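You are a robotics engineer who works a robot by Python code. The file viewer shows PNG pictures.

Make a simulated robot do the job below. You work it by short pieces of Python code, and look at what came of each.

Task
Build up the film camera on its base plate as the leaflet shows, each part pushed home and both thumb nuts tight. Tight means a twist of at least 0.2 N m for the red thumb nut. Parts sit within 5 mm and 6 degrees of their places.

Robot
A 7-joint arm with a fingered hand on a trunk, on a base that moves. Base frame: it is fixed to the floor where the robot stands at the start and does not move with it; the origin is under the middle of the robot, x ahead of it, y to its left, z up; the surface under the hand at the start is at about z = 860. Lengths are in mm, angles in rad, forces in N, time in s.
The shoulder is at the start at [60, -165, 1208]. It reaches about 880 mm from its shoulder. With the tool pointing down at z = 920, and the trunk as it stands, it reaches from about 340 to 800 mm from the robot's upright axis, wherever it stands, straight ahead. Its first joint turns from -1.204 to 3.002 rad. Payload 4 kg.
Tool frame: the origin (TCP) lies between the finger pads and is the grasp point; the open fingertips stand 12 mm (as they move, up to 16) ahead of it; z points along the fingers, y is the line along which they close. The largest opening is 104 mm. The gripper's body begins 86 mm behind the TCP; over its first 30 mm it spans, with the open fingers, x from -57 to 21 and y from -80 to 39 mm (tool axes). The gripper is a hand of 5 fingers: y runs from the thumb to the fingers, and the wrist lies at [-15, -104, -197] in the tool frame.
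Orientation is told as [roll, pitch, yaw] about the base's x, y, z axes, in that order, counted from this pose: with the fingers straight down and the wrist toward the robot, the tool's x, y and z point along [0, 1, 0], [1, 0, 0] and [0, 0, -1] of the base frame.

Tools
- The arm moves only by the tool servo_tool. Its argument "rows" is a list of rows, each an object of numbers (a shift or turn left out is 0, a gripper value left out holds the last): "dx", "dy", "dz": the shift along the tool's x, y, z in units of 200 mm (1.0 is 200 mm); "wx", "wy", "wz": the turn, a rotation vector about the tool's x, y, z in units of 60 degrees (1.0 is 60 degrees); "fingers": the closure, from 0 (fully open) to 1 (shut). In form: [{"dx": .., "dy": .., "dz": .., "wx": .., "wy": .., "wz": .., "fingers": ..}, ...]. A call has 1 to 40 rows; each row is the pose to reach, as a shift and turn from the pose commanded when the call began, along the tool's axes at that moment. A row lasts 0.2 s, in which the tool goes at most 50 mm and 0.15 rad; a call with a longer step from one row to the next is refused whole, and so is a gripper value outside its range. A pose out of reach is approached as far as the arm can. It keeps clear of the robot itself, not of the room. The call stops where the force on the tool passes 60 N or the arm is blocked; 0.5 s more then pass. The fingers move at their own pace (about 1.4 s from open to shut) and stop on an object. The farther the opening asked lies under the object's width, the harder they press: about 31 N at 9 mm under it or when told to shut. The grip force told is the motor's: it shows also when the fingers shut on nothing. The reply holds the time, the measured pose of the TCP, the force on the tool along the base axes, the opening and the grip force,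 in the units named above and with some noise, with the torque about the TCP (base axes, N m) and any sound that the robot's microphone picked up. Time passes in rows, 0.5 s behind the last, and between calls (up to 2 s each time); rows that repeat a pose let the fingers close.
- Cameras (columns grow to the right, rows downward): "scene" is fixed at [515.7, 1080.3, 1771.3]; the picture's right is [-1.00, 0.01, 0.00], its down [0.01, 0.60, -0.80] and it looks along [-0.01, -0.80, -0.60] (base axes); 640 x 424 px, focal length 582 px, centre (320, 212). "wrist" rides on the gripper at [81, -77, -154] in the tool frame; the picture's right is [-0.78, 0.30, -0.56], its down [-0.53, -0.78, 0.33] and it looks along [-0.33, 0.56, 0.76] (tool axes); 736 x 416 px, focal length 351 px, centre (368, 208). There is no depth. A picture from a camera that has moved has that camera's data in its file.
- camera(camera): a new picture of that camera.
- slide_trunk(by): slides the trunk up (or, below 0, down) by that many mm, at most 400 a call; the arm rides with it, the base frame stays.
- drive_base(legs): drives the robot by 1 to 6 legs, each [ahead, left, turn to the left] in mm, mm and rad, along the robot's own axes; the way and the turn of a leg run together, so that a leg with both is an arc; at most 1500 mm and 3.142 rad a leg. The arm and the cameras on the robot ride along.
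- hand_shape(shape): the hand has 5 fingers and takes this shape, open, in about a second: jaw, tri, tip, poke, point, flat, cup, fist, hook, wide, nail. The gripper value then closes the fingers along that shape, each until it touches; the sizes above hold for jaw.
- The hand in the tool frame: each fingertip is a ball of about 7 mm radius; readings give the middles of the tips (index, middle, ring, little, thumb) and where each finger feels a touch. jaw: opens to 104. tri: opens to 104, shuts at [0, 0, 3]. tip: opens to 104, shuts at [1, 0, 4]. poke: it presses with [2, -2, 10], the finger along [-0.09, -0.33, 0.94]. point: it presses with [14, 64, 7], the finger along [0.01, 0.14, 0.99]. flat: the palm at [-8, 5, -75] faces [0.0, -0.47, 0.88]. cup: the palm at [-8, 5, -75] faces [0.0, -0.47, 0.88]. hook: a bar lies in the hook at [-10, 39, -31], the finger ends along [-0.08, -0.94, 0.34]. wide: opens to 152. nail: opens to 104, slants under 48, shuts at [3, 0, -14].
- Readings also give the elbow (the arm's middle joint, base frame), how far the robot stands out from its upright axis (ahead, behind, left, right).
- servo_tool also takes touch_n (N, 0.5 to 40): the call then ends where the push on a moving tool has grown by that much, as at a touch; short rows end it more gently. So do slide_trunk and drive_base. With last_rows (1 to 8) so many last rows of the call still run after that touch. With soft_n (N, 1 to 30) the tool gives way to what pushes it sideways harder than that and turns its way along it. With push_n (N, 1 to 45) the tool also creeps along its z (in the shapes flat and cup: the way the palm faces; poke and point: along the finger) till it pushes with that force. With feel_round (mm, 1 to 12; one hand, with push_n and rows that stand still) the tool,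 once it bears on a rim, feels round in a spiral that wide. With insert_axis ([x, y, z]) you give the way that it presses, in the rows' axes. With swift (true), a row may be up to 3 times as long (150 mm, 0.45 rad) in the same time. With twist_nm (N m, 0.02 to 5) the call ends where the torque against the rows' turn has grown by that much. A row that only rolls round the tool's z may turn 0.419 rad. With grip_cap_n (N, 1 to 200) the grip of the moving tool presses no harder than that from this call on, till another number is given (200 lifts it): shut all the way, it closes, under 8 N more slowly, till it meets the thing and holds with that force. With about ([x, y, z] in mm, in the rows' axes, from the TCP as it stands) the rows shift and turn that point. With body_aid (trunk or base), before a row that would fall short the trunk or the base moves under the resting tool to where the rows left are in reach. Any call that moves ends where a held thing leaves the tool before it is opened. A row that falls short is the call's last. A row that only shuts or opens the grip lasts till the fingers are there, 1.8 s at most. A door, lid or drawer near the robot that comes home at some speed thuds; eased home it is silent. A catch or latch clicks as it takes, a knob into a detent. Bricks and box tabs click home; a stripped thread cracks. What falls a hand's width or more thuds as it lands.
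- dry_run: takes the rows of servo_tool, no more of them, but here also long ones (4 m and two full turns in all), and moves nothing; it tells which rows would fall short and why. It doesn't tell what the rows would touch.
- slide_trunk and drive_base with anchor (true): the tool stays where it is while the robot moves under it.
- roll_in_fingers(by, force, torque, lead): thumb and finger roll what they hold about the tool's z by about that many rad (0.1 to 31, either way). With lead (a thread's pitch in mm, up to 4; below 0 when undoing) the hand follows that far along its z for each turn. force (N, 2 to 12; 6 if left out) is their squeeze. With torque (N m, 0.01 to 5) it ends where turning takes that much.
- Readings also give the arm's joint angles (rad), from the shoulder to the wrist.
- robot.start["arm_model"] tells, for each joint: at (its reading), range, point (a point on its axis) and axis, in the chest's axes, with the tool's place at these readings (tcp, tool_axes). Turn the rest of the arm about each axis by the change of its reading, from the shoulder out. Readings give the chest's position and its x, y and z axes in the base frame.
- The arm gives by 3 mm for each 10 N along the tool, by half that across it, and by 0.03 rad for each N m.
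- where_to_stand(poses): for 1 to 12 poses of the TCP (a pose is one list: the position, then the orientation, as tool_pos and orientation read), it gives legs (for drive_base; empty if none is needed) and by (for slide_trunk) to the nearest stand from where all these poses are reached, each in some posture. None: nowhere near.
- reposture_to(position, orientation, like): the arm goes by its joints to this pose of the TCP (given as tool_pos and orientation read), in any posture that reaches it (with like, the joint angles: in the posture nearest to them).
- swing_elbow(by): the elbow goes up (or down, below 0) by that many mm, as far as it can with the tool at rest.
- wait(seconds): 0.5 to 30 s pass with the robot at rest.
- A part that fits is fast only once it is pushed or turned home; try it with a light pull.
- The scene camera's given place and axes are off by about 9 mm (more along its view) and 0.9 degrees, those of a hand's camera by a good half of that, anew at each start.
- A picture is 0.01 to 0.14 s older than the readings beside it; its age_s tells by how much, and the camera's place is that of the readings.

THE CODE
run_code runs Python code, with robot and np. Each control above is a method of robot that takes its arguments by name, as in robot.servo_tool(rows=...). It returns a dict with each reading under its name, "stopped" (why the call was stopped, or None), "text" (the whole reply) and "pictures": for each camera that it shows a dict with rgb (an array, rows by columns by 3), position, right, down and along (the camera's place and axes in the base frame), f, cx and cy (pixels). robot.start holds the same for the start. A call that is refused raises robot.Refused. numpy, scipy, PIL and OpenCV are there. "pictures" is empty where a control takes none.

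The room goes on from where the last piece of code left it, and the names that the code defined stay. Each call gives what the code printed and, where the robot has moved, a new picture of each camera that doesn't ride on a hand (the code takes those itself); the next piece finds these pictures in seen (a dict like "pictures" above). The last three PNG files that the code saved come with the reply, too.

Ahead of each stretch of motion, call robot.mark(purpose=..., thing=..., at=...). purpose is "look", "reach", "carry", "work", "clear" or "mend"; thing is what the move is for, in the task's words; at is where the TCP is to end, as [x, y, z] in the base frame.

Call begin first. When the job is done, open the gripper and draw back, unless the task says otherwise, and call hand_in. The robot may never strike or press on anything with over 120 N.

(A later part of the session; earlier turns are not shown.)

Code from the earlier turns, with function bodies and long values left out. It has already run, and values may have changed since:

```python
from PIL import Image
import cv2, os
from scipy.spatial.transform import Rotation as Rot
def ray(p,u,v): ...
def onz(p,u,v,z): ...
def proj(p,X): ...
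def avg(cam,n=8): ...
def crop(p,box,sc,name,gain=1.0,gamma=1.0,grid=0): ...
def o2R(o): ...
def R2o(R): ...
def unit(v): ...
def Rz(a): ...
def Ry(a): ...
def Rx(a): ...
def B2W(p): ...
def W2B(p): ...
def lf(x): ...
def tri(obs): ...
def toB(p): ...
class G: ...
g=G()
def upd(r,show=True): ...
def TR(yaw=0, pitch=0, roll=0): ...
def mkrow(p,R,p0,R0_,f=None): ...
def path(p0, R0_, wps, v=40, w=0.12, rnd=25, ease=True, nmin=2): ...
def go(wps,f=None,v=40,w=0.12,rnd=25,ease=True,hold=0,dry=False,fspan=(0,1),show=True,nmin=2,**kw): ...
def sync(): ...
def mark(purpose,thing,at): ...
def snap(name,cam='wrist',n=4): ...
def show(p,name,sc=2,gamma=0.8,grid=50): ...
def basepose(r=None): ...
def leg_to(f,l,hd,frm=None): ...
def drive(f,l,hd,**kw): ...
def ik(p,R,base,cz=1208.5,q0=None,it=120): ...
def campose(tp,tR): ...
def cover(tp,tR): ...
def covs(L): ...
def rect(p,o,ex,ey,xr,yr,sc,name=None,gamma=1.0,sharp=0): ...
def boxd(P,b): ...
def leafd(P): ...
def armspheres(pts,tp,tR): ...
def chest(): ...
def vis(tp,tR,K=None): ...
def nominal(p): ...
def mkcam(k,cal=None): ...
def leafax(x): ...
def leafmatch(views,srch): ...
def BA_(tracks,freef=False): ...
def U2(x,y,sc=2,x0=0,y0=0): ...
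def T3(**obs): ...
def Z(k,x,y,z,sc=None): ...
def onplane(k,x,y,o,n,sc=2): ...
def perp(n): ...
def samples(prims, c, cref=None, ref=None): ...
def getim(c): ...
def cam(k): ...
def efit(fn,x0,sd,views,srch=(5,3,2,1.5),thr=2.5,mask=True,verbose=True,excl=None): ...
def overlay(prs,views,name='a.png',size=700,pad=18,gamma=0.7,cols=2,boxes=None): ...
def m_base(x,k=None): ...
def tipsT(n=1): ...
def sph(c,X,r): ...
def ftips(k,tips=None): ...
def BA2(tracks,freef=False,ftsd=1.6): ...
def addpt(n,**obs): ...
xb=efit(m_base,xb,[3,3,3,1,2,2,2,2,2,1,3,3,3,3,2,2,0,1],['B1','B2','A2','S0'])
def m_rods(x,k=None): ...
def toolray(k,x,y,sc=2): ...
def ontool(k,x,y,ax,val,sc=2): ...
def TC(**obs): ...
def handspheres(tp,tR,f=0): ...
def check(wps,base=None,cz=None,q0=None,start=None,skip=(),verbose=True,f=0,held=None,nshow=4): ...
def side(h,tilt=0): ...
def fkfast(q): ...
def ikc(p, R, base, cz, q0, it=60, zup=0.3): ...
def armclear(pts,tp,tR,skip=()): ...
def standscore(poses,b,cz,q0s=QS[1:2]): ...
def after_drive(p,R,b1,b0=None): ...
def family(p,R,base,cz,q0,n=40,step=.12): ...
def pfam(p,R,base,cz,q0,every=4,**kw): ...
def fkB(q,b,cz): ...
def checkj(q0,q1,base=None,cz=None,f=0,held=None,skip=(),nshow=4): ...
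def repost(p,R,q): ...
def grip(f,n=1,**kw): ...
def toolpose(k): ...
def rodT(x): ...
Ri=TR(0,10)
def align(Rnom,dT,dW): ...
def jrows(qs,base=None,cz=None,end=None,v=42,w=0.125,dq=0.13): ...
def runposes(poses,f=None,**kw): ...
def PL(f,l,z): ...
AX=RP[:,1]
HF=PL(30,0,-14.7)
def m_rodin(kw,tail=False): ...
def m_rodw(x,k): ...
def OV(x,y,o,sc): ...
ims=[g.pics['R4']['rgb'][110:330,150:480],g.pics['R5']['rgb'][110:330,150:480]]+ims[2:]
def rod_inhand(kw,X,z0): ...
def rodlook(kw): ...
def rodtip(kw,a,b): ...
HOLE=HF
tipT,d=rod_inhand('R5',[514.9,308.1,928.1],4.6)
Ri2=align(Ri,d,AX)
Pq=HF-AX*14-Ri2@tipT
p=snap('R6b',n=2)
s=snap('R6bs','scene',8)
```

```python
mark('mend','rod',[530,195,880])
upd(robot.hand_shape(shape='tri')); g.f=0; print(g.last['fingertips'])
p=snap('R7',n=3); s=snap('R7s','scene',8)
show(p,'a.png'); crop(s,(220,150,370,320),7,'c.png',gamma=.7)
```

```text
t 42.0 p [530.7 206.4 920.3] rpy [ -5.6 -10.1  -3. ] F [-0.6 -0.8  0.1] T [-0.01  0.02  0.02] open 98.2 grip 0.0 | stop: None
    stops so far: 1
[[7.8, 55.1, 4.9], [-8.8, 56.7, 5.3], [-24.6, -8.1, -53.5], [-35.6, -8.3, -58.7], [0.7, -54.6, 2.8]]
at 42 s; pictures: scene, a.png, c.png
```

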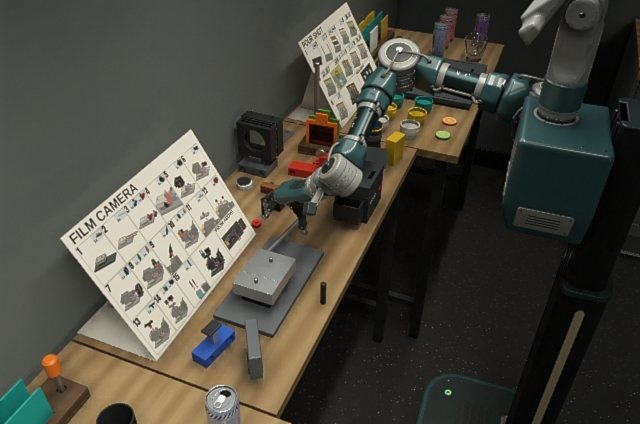

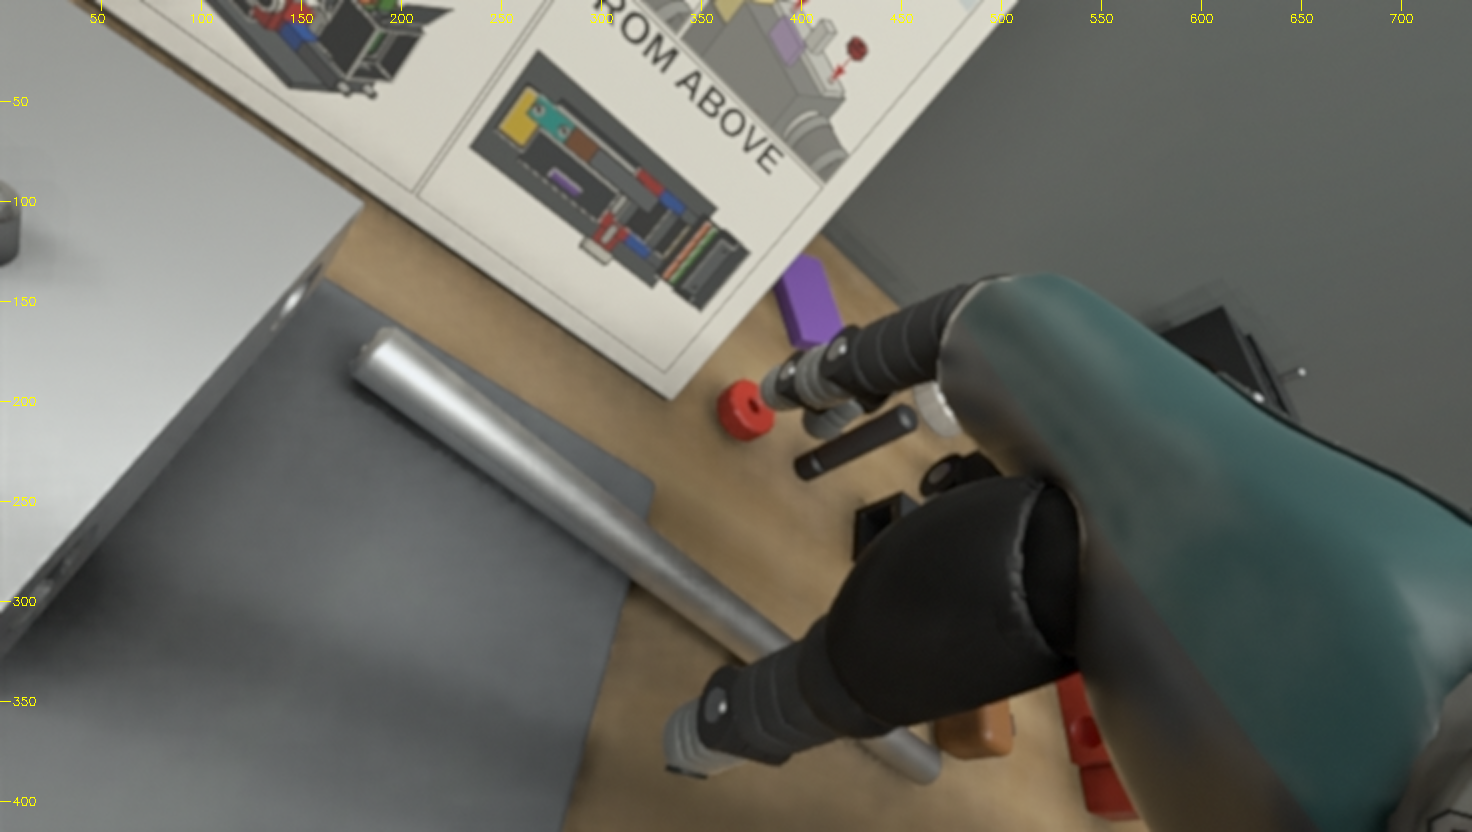

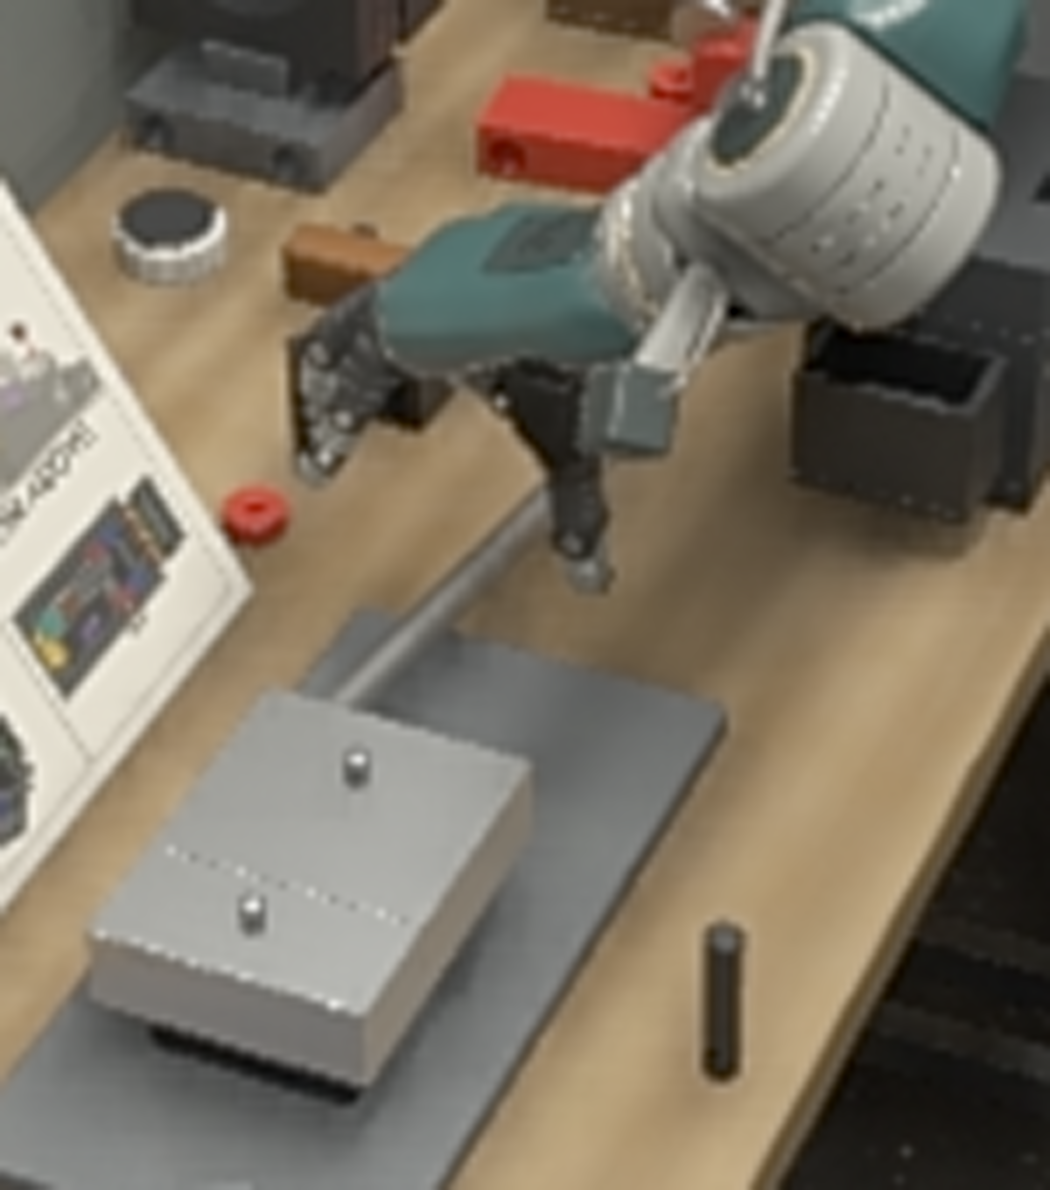

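```python
print(Z('B1',131,0,860),Z('B1',101,830,860),Z('A1',0,637,860),Z('S0',832,1248,860))
def m_tab(x,k):
    z,f0,s,l1,l2=x
    return [('line',[f0+s*-300,-300,z],[f0+s*650,650,z]),('line',[f0+s*200,200,z],[f0+s*550,550,z]),('line',[f0+s*-200,-200,z],[f0+s*20,20,z])] if k!='S0' else []
def sweep(k1,k2,fr,lr,zs=np.arange(855,868.1,1)):
    out=[]
    for z in zs:
        a,b=[rect(cam(k),[0,0,z],[1,0,0],[0,1,0],fr,lr,2).astype(np.float32).mean(2) for k in(k1,k2)]
        a=cv2.GaussianBlur(a,(0,0),1.5)-cv2.GaussianBlur(a,(0,0),10);b=cv2.GaussianBlur(b,(0,0),1.5)-cv2.GaussianBlur(b,(0,0),10)
        out.append(np.corrcoef(a[15:-15,15:-15].ravel(),b[15:-15,15:-15].ravel())[0,1])
    return np.round(out,3)
print(sweep('W0','A1',(500,540),(-370,-310)))
print(sweep('W0','A1',(720,790),(-375,-320)))
print(sweep('B1','B2',(530,590),(655,700)))
print(sweep('A2','R7',(500,570),(30,130)))
a=Z('R7',372,350,886);b_=Z('R7',925,768,868);print(a,b_,np.linalg.norm(a-b_))
def m_rodl(x,k):
    a=np.array(x[:3]); d=unit([x[3],1,x[4]]); r=7.6
    if k=='R6': return [('sil',a-d*150,a-d*2,r),('sil',a-d*246,a-d*160,r),('circ',a-d*2.5,d,r)]
    return [('sil',a-d*190,a-d*(40 if k=='R7s' else 2),r)]
dd=unit(a-b_)
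xl=efit(m_rodl,[*a,dd[0]/dd[1],dd[2]/dd[1]],[3,3,2,.03,.01],['R6','R7','R7s'],mask=False,srch=(3,2,1.5),thr=1.5)
overlay(lambda k:m_rodl(xl,k),['R6','R7s'],size=850)
dl=unit([xl[3],1,xl[4]]); print('tail',xl[:3]-250*dl,'at plate edge',xl[:3]-dl*(xl[1]-216)/dl[1])
```

```text
[346.6 641.8 860. ] [346.8 333.  860. ] [346.9 -32.9 860. ] [344.  652.2 860. ]
[-0.008  0.017  0.04   0.063  0.083  0.102  0.118  0.13   0.139  0.143
  0.144  0.142  0.136  0.126]
[0.907 0.926 0.929 0.916 0.887 0.844 0.789 0.721 0.642 0.552 0.452 0.343
 0.229 0.117]
numpy/lib/_function_base_impl.py:3065: RuntimeWarning: invalid value encountered in divide
  c /= stddev[:, None]
numpy/lib/_function_base_impl.py:3066: RuntimeWarning: invalid value encountered in divide
  c /= stddev[None, :]
[-0.395 -0.395 -0.403 -0.384 -0.326 -0.211 -0.08   0.02   0.075  0.098
  0.104  0.102  0.094    nan]
[-0.049 -0.004  0.04   0.081  0.112  0.131  0.138  0.135  0.123  0.106
  0.091  0.082  0.079  0.08 ]
[545.4 309.3 886. ] [520.8  64.8 868. ] 246.39279616092676
fit [545.51, 308.88, 886.07, 0.08, 0.09] 
 +- [1.23, 0.35, 1.8, 0.01, 0.01] {'R6': 128, 'R7': 54, 'R7s': 55} rms 0.64
tail [525.08307393  60.77753353 863.12238724] at plate edge [537.86128875 216.         877.4793129 ]
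at 42 s; pictures: a.png
```

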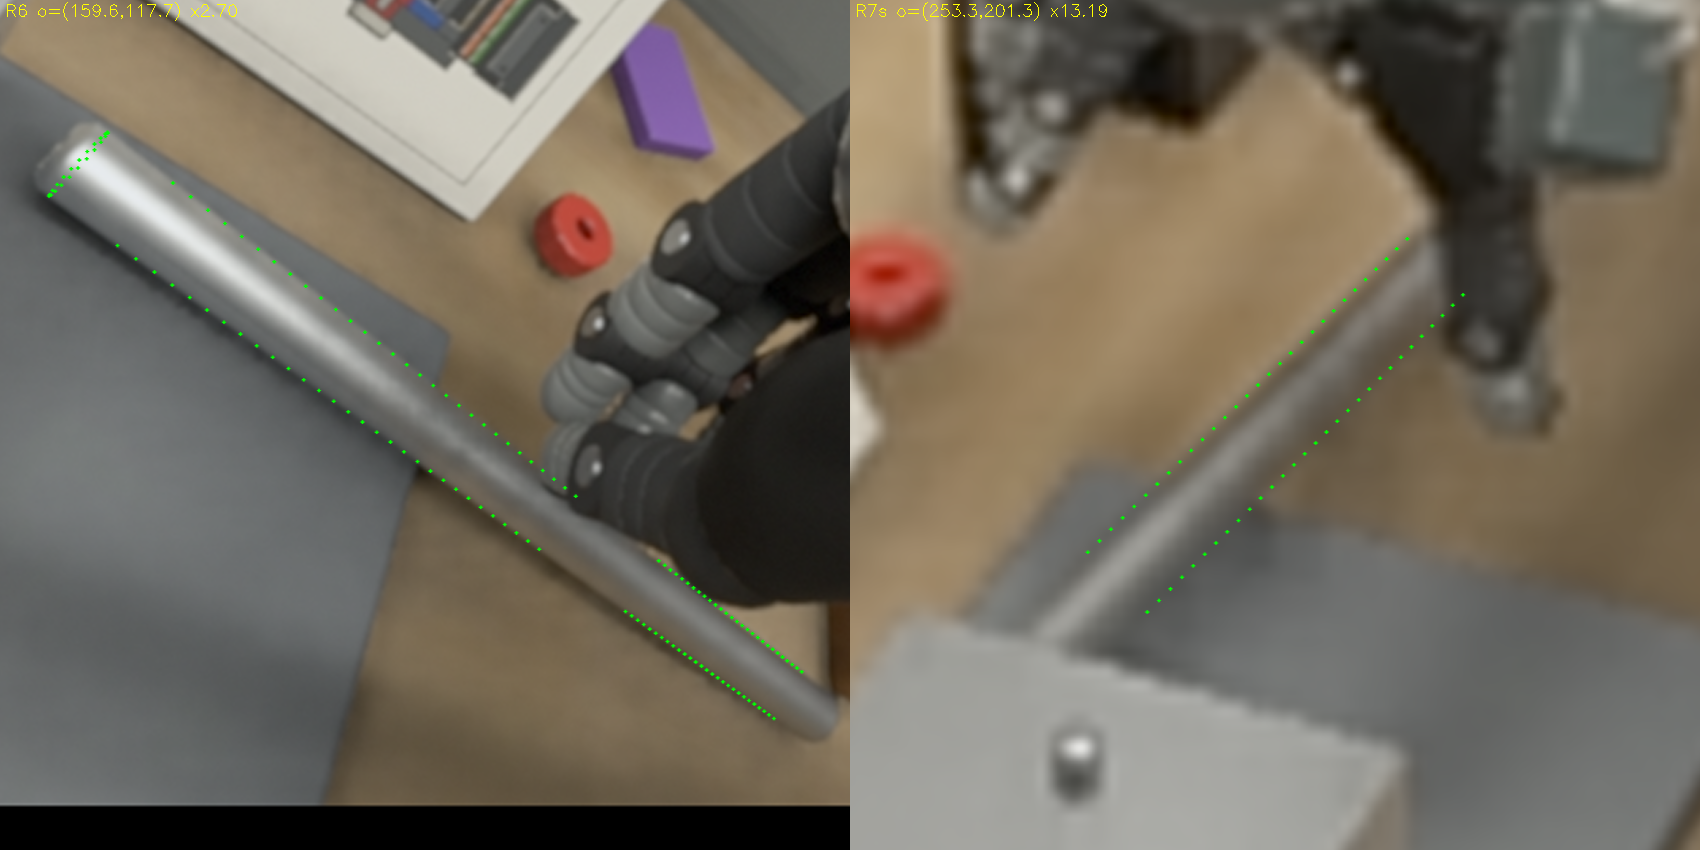

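```python
def m_rodl2(x,k): return m_rodl([x[0],x[1],879.6+.078*(x[1]-216),x[2],.078],k)
x2=efit(m_rodl2,[545,309,.09],[3,3,.03],['R6','R7'],mask=False,srch=(3,2,1.5),thr=1.5)
tipW=np.array([x2[0],x2[1],879.6+.078*(x2[1]-216)]); dl=unit([x2[2],1,.078]); C=tipW-dl*123
Rg=align(TR(0,3),np.array([1,0,0.]),dl); Gp=C-Rg@[0,0,1.5]; print(C,Gp,np.degrees(R2o(Rg)))
check([(Gp+[0,0,25],Rg),(Gp,Rg)],f=.55)
go([(Gp+[0,0,28],Rg),(Gp,Rg)],f=.62,v=20,w=.06,fspan=(0,.7))
p=snap('R8',n=3); tp,tR=toolpose('R8'); print(tR.T@(C-tp), g.last['fingertips'])
overlay(m_rodl2(x2,'R6')+[sph(cam('R8'),tp+tR@t,7) for t in tipsT()],['R8'],size=900)
```

```text
fit [545.0, 308.98, 0.09] 
 +- [0.16, 0.32, 0.0] {'R6': 128, 'R7': 55} rms 0.62
[533.72793069 186.87059983 877.32790679] [533.64442474 186.76179587 878.82162311] [ 4.44651663 -2.78701289 -5.48895218]
ik err 0.000 margin (0.54, 3) q [ 1.61  0.32 -2.01  1.69  0.78 -1.14  1.87] elbow [ 351. -115. 1204.]
    arm [('body', 18, 22, 0.67), ('plate', 84, 22, 0.83), ('table', 85, 22, 0.83), ('block', 89, 23, 0.83)]
    hand [('table', 6, 52, 0.83), ('plate', 17, 52, 0.83), ('body', 29, 51, 0.83), ('handle', 38, 39, 0.83)]
t 43.9 p [532.7 187.9 879.3] rpy [ 4.4 -2.8 -5.4] F [-0.2  0.2 -0.3] T [ 0.01 -0.01 -0.01] open 40.0 grip 0.1 | stop: None
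    joints allow a turn about the tool's z of: [2.094, -1.047] | stops so far: 1
[-0.60461131  0.88275495  2.0046633 ] [[9.4, 26.7, 4.3], [-7.8, 26.9, 4.0], [-24.7, -6.9, -54.7], [-36.0, -8.2, -60.3], [0.1, -28.8, 2.9]]
at 44 s; pictures: scene, a.png
```

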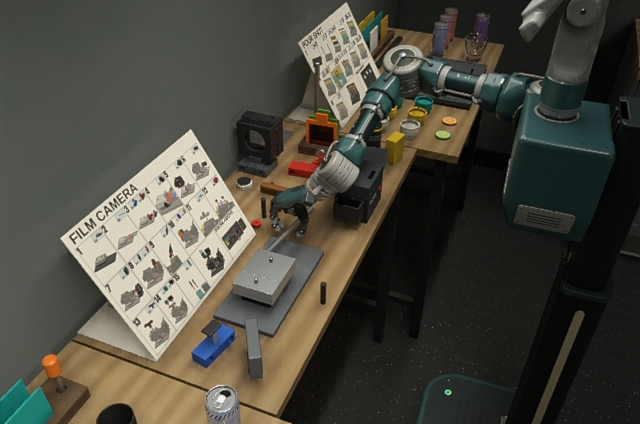

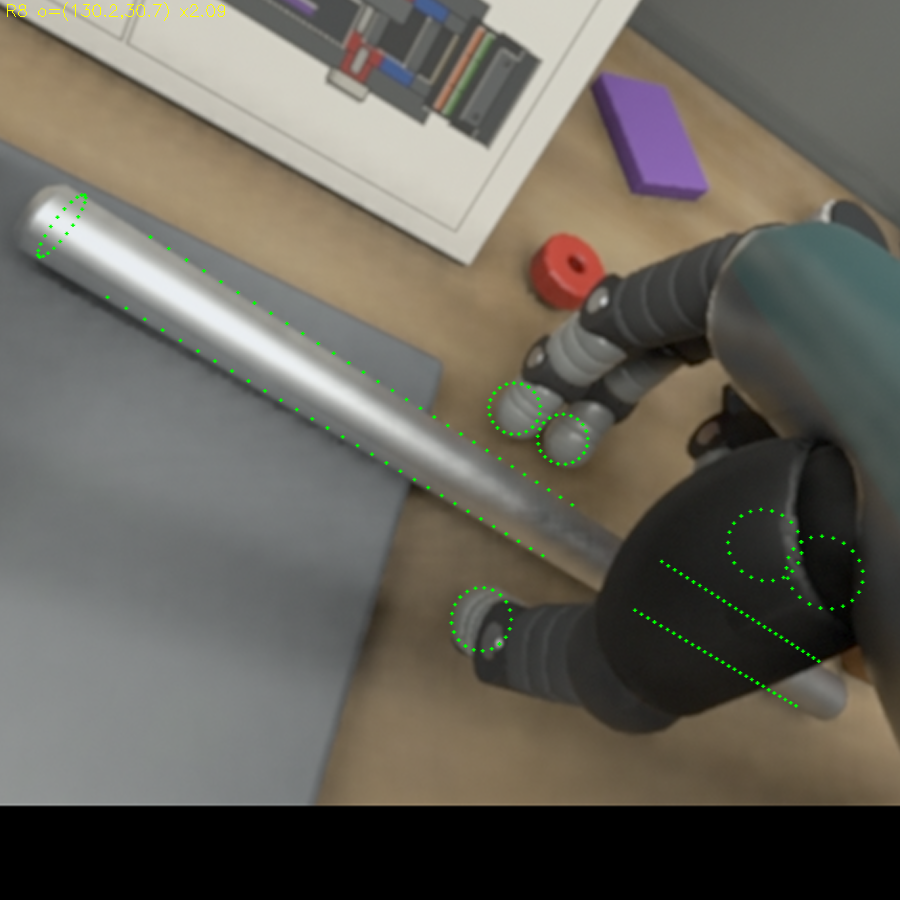

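```python
r=grip(1.0,grip_cap_n=12); print(r['fingertips'])
t=r['touch']; y0=(t[0][1]+t[1][1]+2*t[4][1])/4; z0=np.mean([t[i][2] for i in(0,1,4)])
tipT=np.array([125.,y0,z0]); d=np.array([1,0,0.]); Ri2=align(TR(0,5),d,AX); Pq=HF-AX*16-Ri2@tipT
mark('carry','rod',HF-AX*45)
go([(g.cp+[0,-2,20],None),(Pq,Ri2)],v=20,w=.06); rodlook('R9')
```

```text
t 46.0 p [532.8 188.  879.5] rpy [ 4.4 -2.8 -5.4] F [ 0.2 -1.   0.2] T [ 0.01  0.03 -0.01] open 6.9 grip 11.9 | stop: None
    mean force: [0.14, -0.11, 0.04] | touch: [[7.8, 5.0, 3.1], [-10.0, 6.0, 1.9], -, -, [0.3, -8.8, 0.4]] | joints allow a turn about the tool's z of: [2.094, -1.047] | stops so far: 1
[[8.5, 9.5, 5.5], [-9.2, 10.6, 4.4], [-25.0, -7.1, -61.5], [-36.2, -7.1, -65.8], [-1.2, -12.9, 3.4]]
t 47.4 p [528.5 186.7 919.7] rpy [ 0.1 -4.9  0.1] F [ 0.1  0.3 -0.3] T [-0.    0.01  0.03] open 6.6 grip 12.7 | stop: None
    touch: [[7.8, 4.9, 2.7], [-8.6, 5.5, 1.5], -, -, [-0.3, -9.4, 0.7]] | joints allow a turn about the tool's z of: [1.92, -0.873] | stops so far: 1
[[8.5, 9.5, 5.5], [-9.2, 10.6, 4.4], [-25.4, -5.5, -65.6], [-36.7, -4.4, -69.4], [0.1, -13.9, 3.0]] [[7.8, 4.9, 2.7], [-8.6, 5.5, 1.5], None, None, [-0.3, -9.4, 0.7]]
predicted tip-hole [ -0.9 -13.9   2.3]
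at 47 s; pictures: scene, a.png
```

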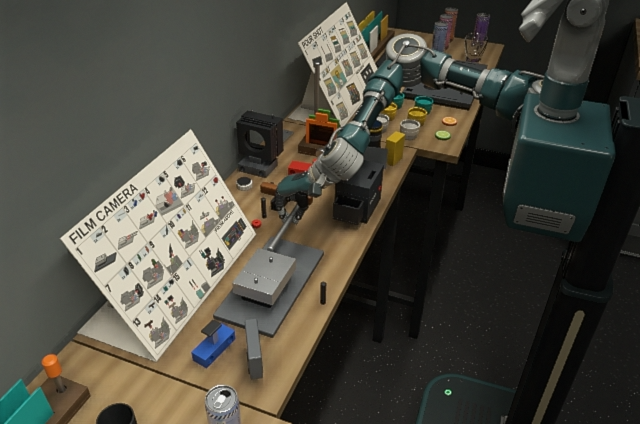

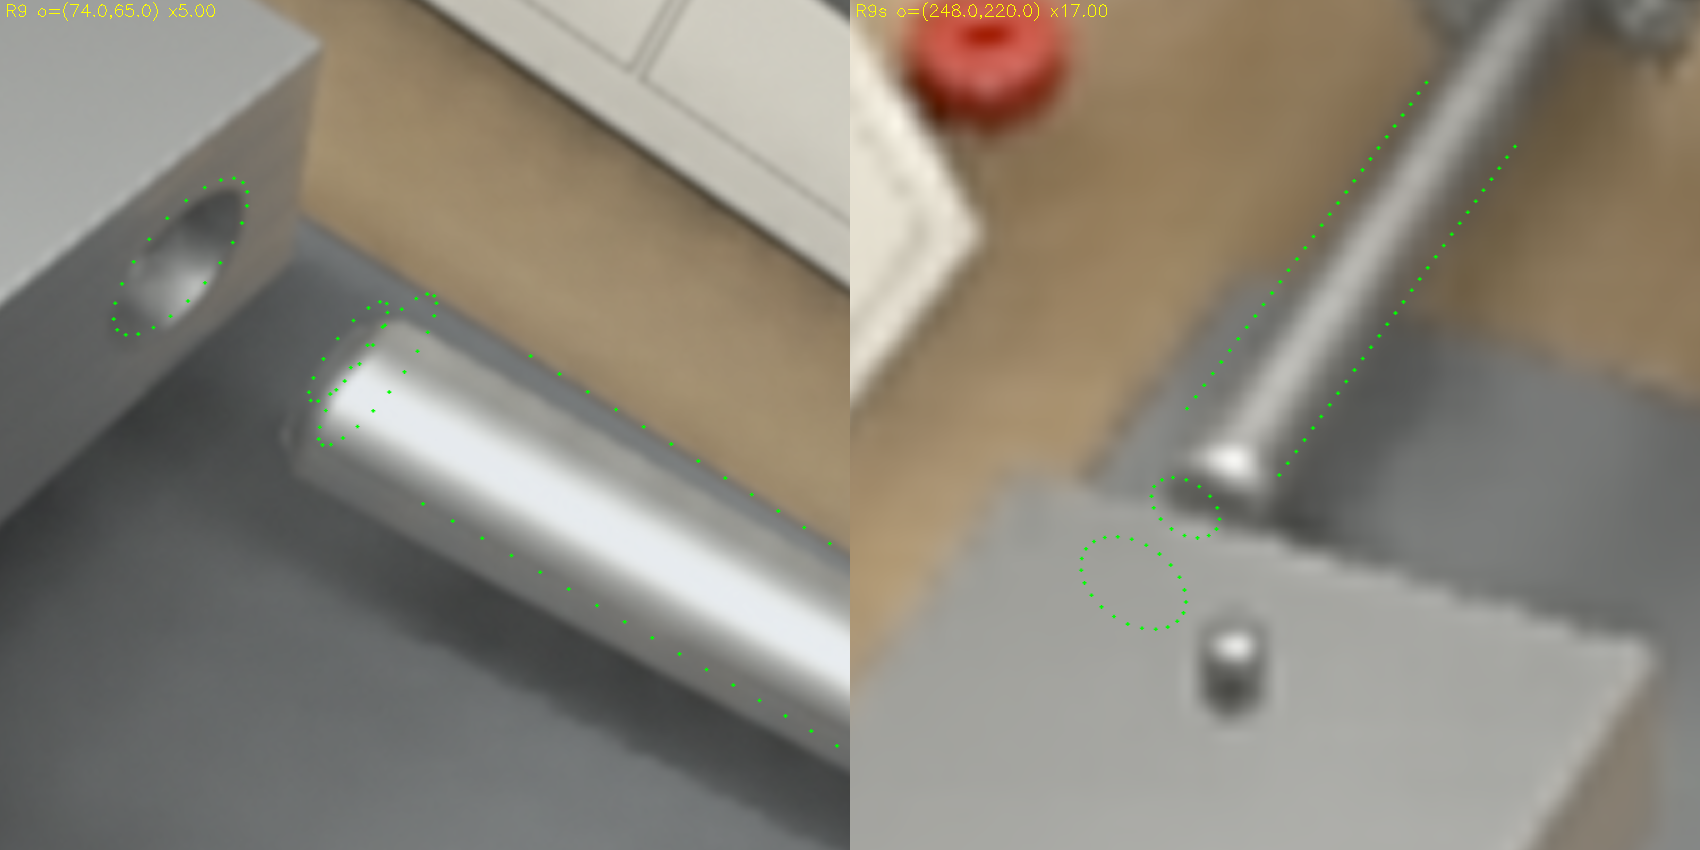

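```python
def register(k,prims,sd=(.7,.7,.7,.0012,.0012,.0012),srch=(4,2.5,1.5),excl=None,mask=True,verbose=True):
    g.cal['view'].pop(k,None); c=cam(k); tp=c['tp']
    def fn(x,kk):
        R=Rot.from_rotvec(x[3:]).as_matrix().T; T=lambda a:R@(np.array(a,float)-tp-x[:3])+tp; out=[]
        for p in prims:
            if p[0]=='box': out.append(('box',T(p[1]),R@p[2],p[3],p[4]))
            elif p[0]=='circ': out.append(('circ',T(p[1]),R@np.array(p[2],float),p[3]))
            elif p[0]=='line': out.append(('line',T(p[1]),T(p[2])))
            else: out.append((p[0],T(p[1]),T(p[2]),p[3]))
        return out
    x=efit(fn,np.zeros(6),sd,[k],srch=srch,excl=excl,mask=mask,verbose=False); g.cal['view'][k]=x
    if verbose: print('registered',k,x[:3].round(2),np.degrees(x[3:]).round(2))
def baseprims(): 
    o,ex,ey=leafax(g.leaf); return m_base(xb)+[('line',o,o+427*ex),('line',o+427*ex,o+427*ex+150*ey)][:0]
register('R9',baseprims())
X=rodtip('R9',(328,372),(1216,488)); tipT,d=rod_inhand('R9',X,1.5)
def delta_to(kw,pT,pW,Rdes):
    # command that takes the tool point pT to pW with the tool at Rdes, given the pose measured in picture kw
    tp,tR=toolpose(kw); Pdes=np.array(pW)-Rdes@pT
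    return g.cp+(Pdes-tp),Rdes@tR.T@g.cR
tp,tR=toolpose('R9'); Rdes=align(tR,d,AX); Pc,Rc=delta_to('R9',tipT,HF-AX*3,Rdes); print(Pc-g.cp,np.degrees(R2o(Rc)))
overlay(baseprims(),['R9'],size=900,boxes={'R9':(0,0,300,300)})
```

```text
registered R9 [0.79 0.38 0.18] [ 0.04  0.04 -0.14]
[522.7 310.6 922.1] [0.1, 0.2]
tip in tool [123.8  -6.4  -2.8] dir [ 0.999 -0.035 -0.034] tip-hole [ -4.9 -14.7   6.7]
[ 1.43380704e-03  1.15605355e+01 -2.69024578e+00] [-1.86291585 -5.0342484  -2.22095406]
at 47 s; pictures: a.png
```

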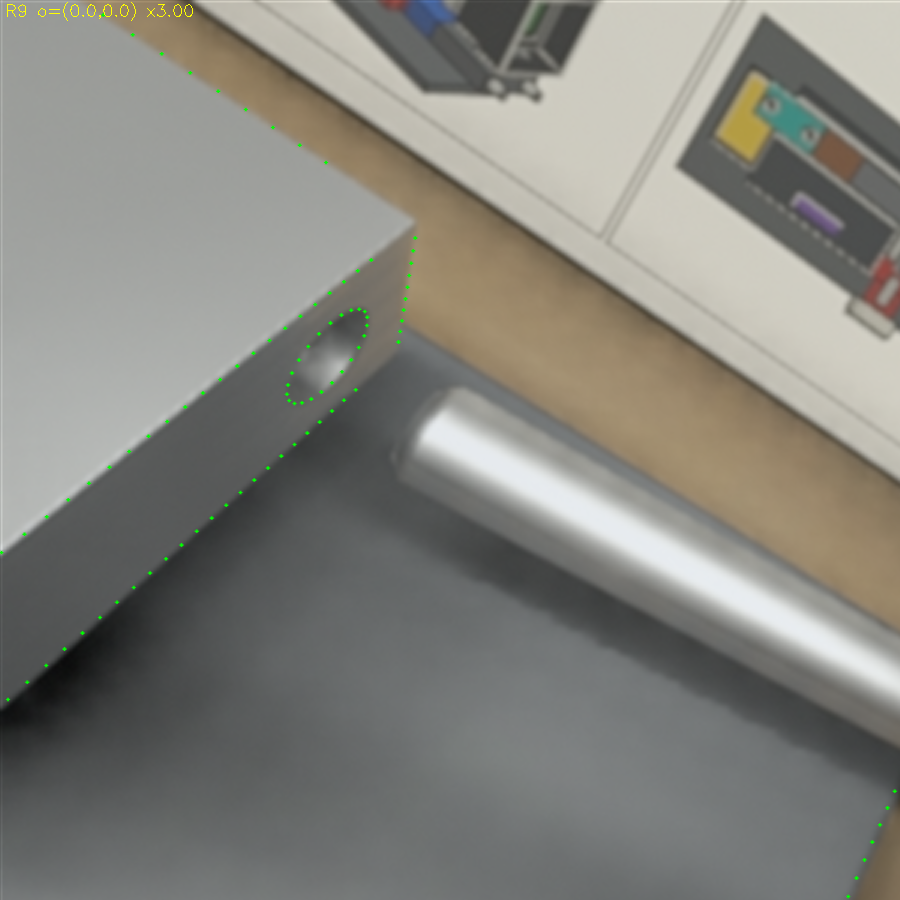

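```python
fn=m_rodin('R9')
for r_ in(7.5,7.65):
    xi=efit(fn,[-2,1.5,-.035,-.034,123.8,r_],[.7,.8,.05,.05,0,0],['R9'],mask=False,srch=(2.5,2,1.5),thr=1.2); o,d_=rodT(xi); print(o+d_*123.8)
# the same on the lying rod, whose pose is known
xx=efit(lambda x,k:m_rodl([x[0],x[1],879.6+.078*(x[1]-216),x[2],.078],'R7')[:0]+[('sil',np.array([x[0],309,886.9])-unit([x[2],1,.078])*110,np.array([x[0],309,886.9]),x[3])],[545,309,.09,7.6],[2,0,.02,.5],['R8'],mask=False,srch=(2,1.5),thr=1.2)
overlay(lambda k:fn(xi,k),['R9','R9s'],size=850,boxes={'R9':(120,110,380,330),'R9s':(248,200,308,260)})
```

```text
fit [-0.68, 0.37, -0.05, -0.02, 123.8, 7.5] 
 +- [0.61, 1.26, 0.01, 0.02, 0.0, 0.0] {'R9': 66} rms 0.48
[123.5823579   -7.37111669  -2.64426134]
fit [-0.51, 0.83, -0.04, 0.0, 123.8, 7.65] 
 +- [0.62, 1.23, 0.01, 0.02, 0.0, 0.0] {'R9': 66} rms 0.40
[123.70095814  -5.42760939   1.4103558 ]
fit [544.37, 309.0, 0.09, 7.69] 
 +- [0.21, 0.0, 0.0, 0.08] {'R8': 60} rms 0.37
at 47 s; pictures: a.png
```

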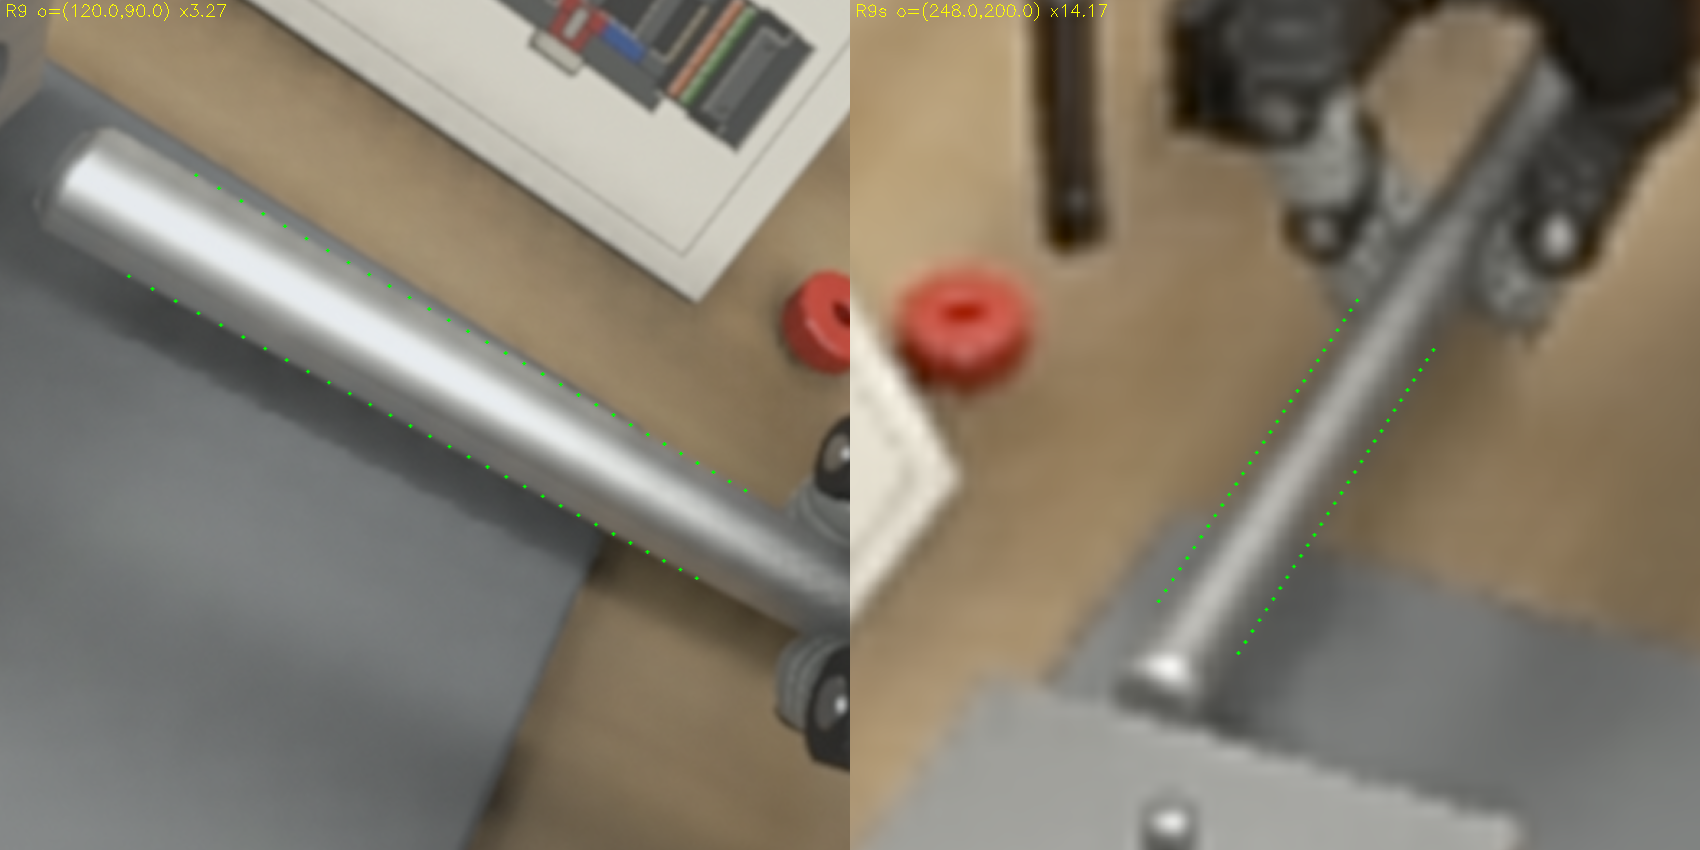

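```python
tipT=np.array([123.8,-5.6,0.3]); d=unit(tipT-[0,-1,1.2])
tp,tR=toolpose('R9'); Rdes=align(tR,d,AX); Pc,Rc=delta_to('R9',tipT,HF-AX*5,Rdes); print(Pc-g.cp,np.degrees(R2o(Rc)))
mark('work','rod',HF-AX*45)
go([(Pc,Rc),(Pc+AX*30,Rc)],v=5,w=.03,rnd=2,touch_n=4); rodlook('R10')
```

```text
[-1.07320816  9.62943441 -3.08191255] [-0.29452442 -5.00575109 -2.3524502 ]
t 49.9 p [528.8 223.4 914.4] rpy [-0.3 -4.9 -2.2] F [-0.2 -0.5 -0.8] T [-0.01 -0.02  0.01] open 6.5 grip 12.3 | stop: None
    touch: [[8.0, 4.2, 2.7], [-8.6, 4.6, 2.1], -, -, [-0.2, -9.9, 0.0]] | joints allow a turn about the tool's z of: [2.094, -1.047] | stops so far: 1
[[8.2, 7.4, 4.7], [-9.2, 10.6, 4.4], [-25.4, -5.5, -65.6], [-36.7, -4.4, -69.4], [0.1, -13.3, 2.9]] [[8.0, 4.2, 2.7], [-8.6, 4.6, 2.1], None, None, [-0.2, -9.9, 0.0]]
predicted tip-hole [ 0.2 21.7 -2.4]
at 50 s; pictures: scene, a.png
```

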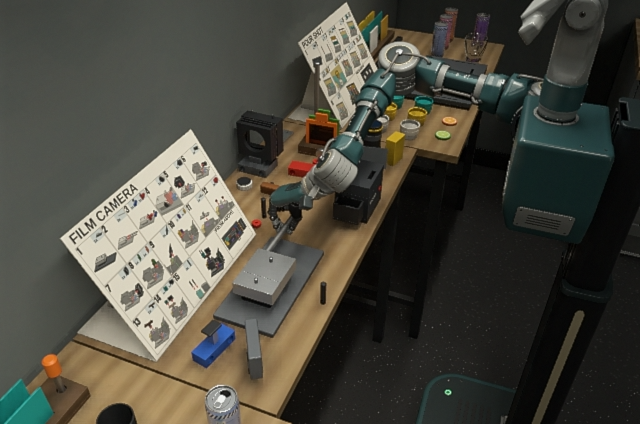

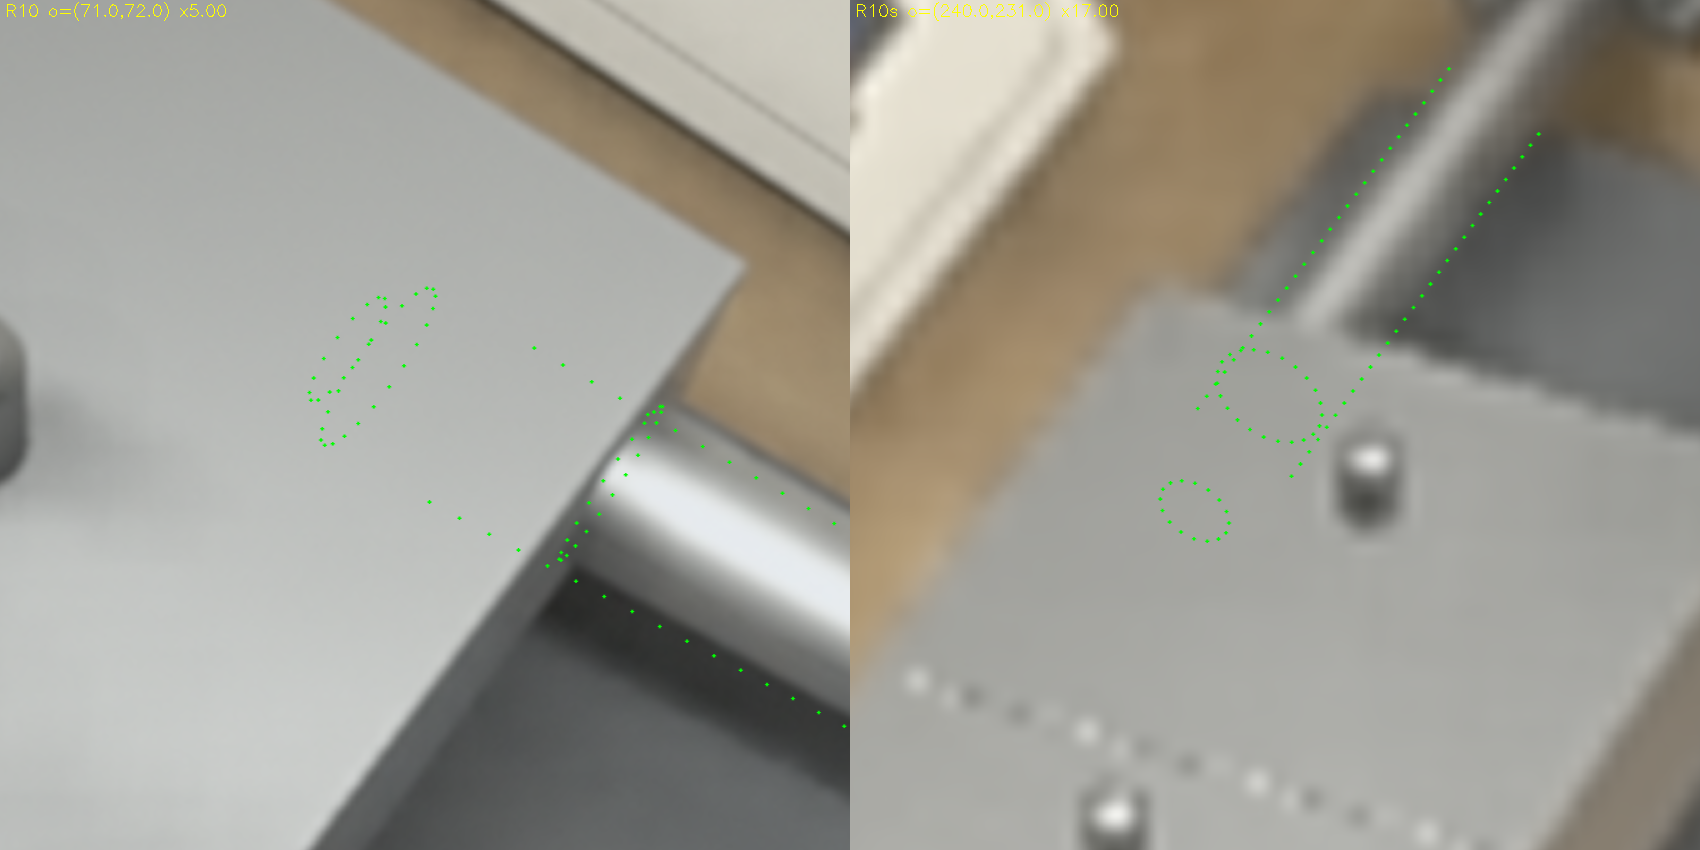

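```python
P0=g.cp.copy()
go([(P0+AX*10+[0,0,1.2],None),(P0+AX*66+[0,0,1.5],None)],v=5,rnd=2,ease=False,touch_n=8); print(g.last['fingertips'],g.last.get('touch'))
```

```text
t 53.4 p [527.9 282.9 913.7] rpy [-0.5 -4.8 -2.3] F [ 1.4 -3.2 -4.7] T [0.01 0.01 0.02] open 5.6 grip 11.9 | stop: stopped in row 14: the force on the tool changed by as much as was asked; the commanded pose now lies on the row's line, as far along as the tool got
    touch: [[10.4, 5.3, 0.2], [-9.3, 4.8, 1.0], -, -, [-1.0, -9.1, 0.8]] | joints allow a turn about the tool's z of: [1.396, -1.047] | stops so far: 1 | stopped in row 14: the force on the tool changed by as much as was asked; the commanded pose now lies on the row's line, as far along as the tool got
[[10.6, 7.4, 4.5], [-9.8, 9.9, 2.4], [-25.4, -3.8, -66.0], [-36.7, -4.4, -69.4], [-1.6, -13.0, 2.8]] [[10.4, 5.3, 0.2], [-9.3, 4.8, 1.0], None, None, [-1.0, -9.1, 0.8]]
at 53 s; pictures: scene
```

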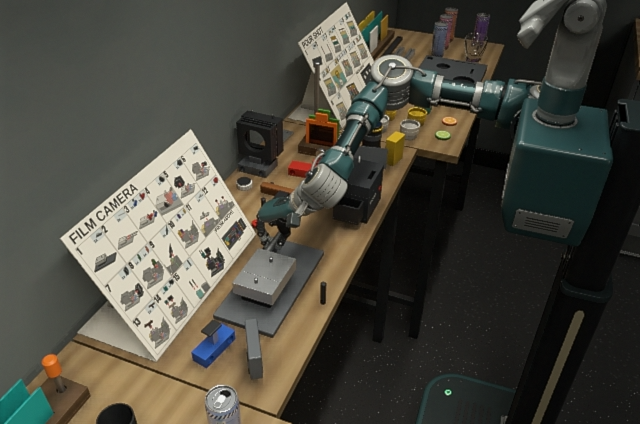

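```python
print(g.last['text'])
p=snap('R11',n=4); s=snap('R11s','scene',10); register('R11',baseprims())
pr=[('cyl',HF-AX*170,HF,7.6)]
overlay(pr+baseprims()[:1],['R11','R11s'],size=850,boxes={'R11':(250,150,650,416)})
```

```text
t: 53.4
tool_pos: [596.1, 58.3, 913.7]
orientation: [-0.009, -0.083, -0.435]
force: [0.1, -3.5, -4.7]
ft_torque: [0.01, 0.01, 0.02]
opening: 5.6
grasp_force: 11.9
shape: tri
fingertips: [[10.6, 7.4, 4.5], [-9.8, 9.9, 2.4], [-25.4, -3.8, -66.0], [-36.7, -4.4, -69.4], [-1.6, -13.0, 2.8]]
touch: [[10.4, 5.3, 0.2], [-9.3, 4.8, 1.0], -, -, [-1.0, -9.1, 0.8]]
joint angles: [1.644, 0.026, -1.934, 1.506, 0.904, -1.292, 1.78]
elbow: [324.4, -157.5, 1211.6]
joints allow a turn about the tool's z of: [1.396, -1.047]
trunk travel left (down, up): [-689.0, 221.0]
robot x, y, heading: [1.9, 126.4, -0.353]
stands out: [630.0, 240.0, 240.0, 240.0]
chest position: [5.3, 120.7, 1195.4]
chest axes: [[0.9396, -0.3423, -0.0038], [0.3423, 0.9396, 0.0011], [0.0032, -0.0023, 1.0]]
stops so far: 1
stopped in row 14: the force on the tool changed by as much as was asked; the commanded pose now lies on the row's line, as far along as the tool got
registered R11 [-0.06  0.36  0.18] [ 0.03 -0.04  0.03]
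at 53 s; pictures: a.png
```

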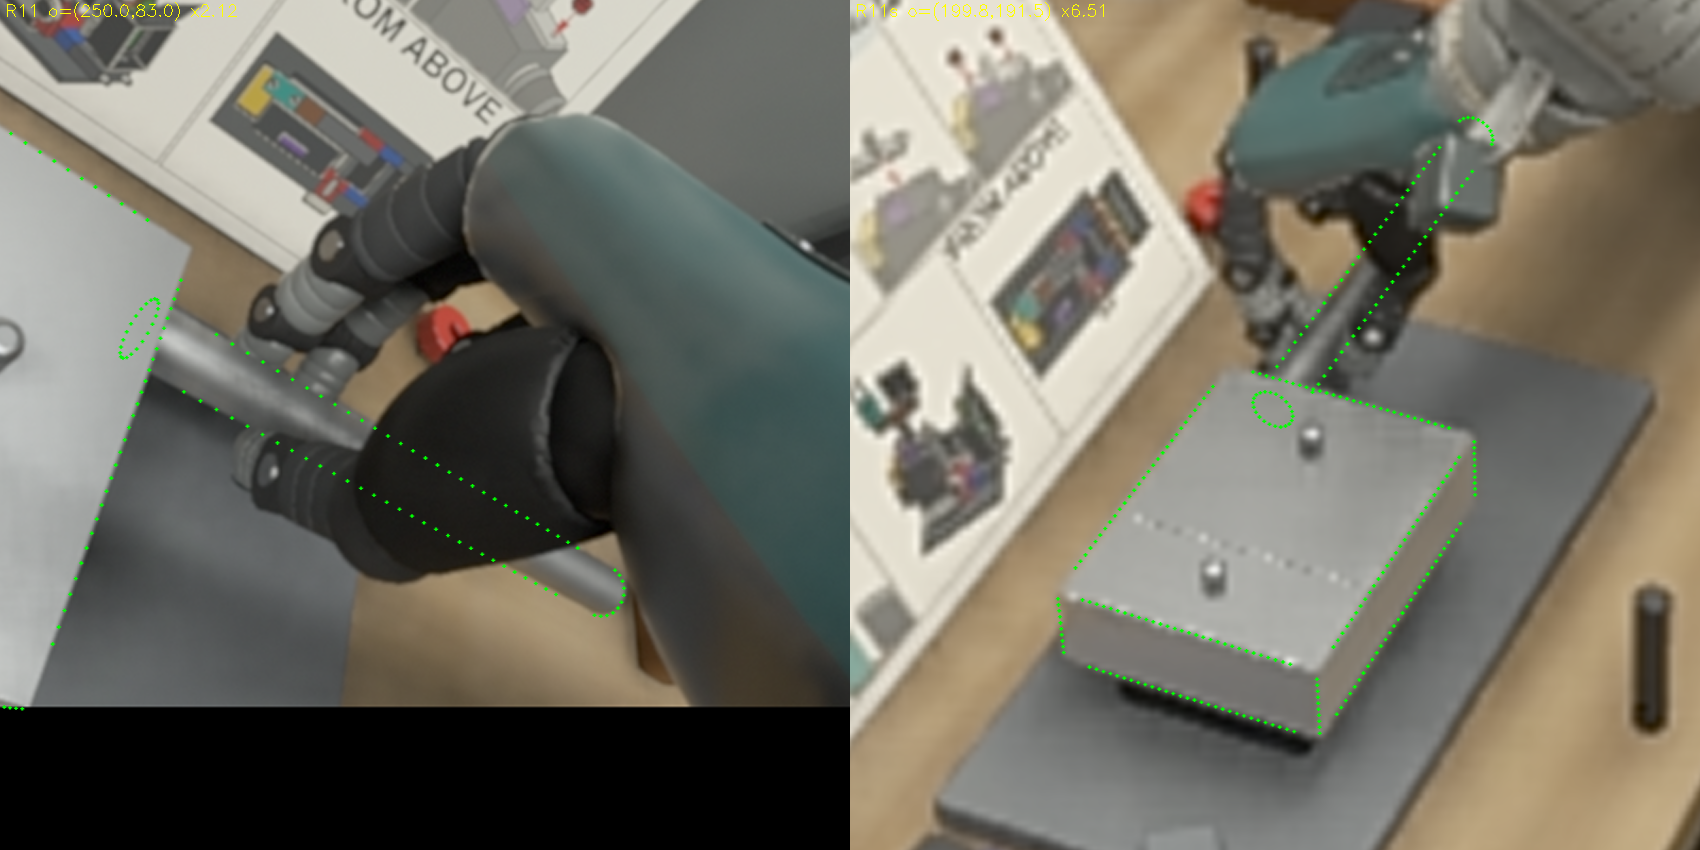

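```python
def rel(d,v=2,**kw):
    d=np.array(d,float); r=go((g.cp+d,g.cR),v=v,ease=False,nmin=1,**kw); print('    tips',r['fingertips'][0],r['fingertips'][4],r.get('touch')); return r
rel(AX*8,v=1.5,touch_n=12,grip_cap_n=16)
rel(-AX*9,v=1.5)
```

```text
t 55.0 p [528.3 285.7 912.7] rpy [-0.7 -4.9 -2.7] F [  1.1 -11.9  -3. ] T [-0.01  0.01  0.05] open 5.0 grip 15.6 | stop: None
    touch: [[8.8, 3.6, 0.7], [-10.5, 4.7, 0.9], -, -, [-1.6, -8.0, 0.2]] | joints allow a turn about the tool's z of: [1.222, -1.047] | stops so far: 1
    tips [8.4, 7.2, 4.3] [-1.7, -13.4, 3.0] [[8.8, 3.6, 0.7], [-10.5, 4.7, 0.9], None, None, [-1.6, -8.0, 0.2]]
t 56.6 p [528.7 284.5 912.9] rpy [-0.3 -4.8 -2.1] F [ 1.2 -2.  -6.9] T [-0.    0.01  0.07] open 5.1 grip 15.8 | stop: None
    touch: [[9.6, 4.6, 1.4], [-9.0, 5.3, -0.1], -, -, [-0.1, -8.5, -0.6]] | joints allow a turn about the tool's z of: [1.396, -1.047] | stops so far: 1
    tips [8.7, 7.8, 4.7] [-0.8, -11.7, 2.8] [[9.6, 4.6, 1.4], [-9.0, 5.3, -0.1], None, None, [-0.1, -8.5, -0.6]]
at 57 s; pictures: scene
```

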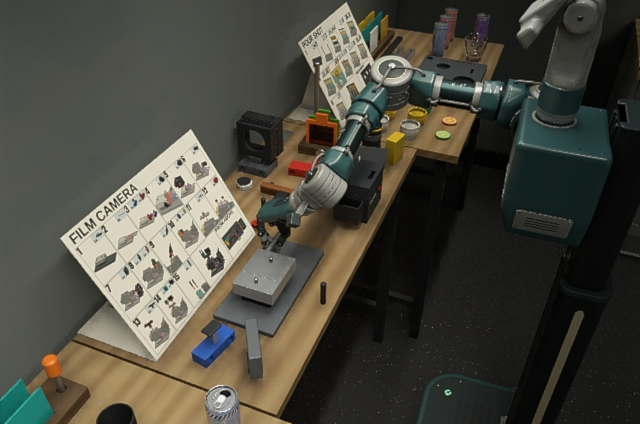

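```python
rel(-AX*5+[0,0,-1.5],v=1.7)
p=snap('R12',n=4); register('R12',baseprims())
overlay([('cyl',HF-AX*170,HF,7.6)],['R11','R12'],size=700,boxes={'R11':(480,310,580,410),'R12':(480,310,580,410)})
```

```text
t 57.8 p [529.8 283.1 913. ] rpy [-0.3 -4.8 -2. ] F [ 1.6  3.  -7. ] T [-0.01  0.02  0.04] open 4.6 grip 15.8 | stop: None
    touch: [[11.2, 4.9, 1.5], [-10.5, 5.4, 1.5], -, -, [0.7, -7.6, 0.1]] | joints allow a turn about the tool's z of: [1.396, -1.047] | stops so far: 1
    tips [11.2, 8.0, 4.9] [0.6, -12.7, 2.5] [[11.2, 4.9, 1.5], [-10.5, 5.4, 1.5], None, None, [0.7, -7.6, 0.1]]
registered R12 [-0.07 -0.58 -0.02] [ 0.04 -0.03  0.  ]
at 58 s; pictures: scene, a.png
```

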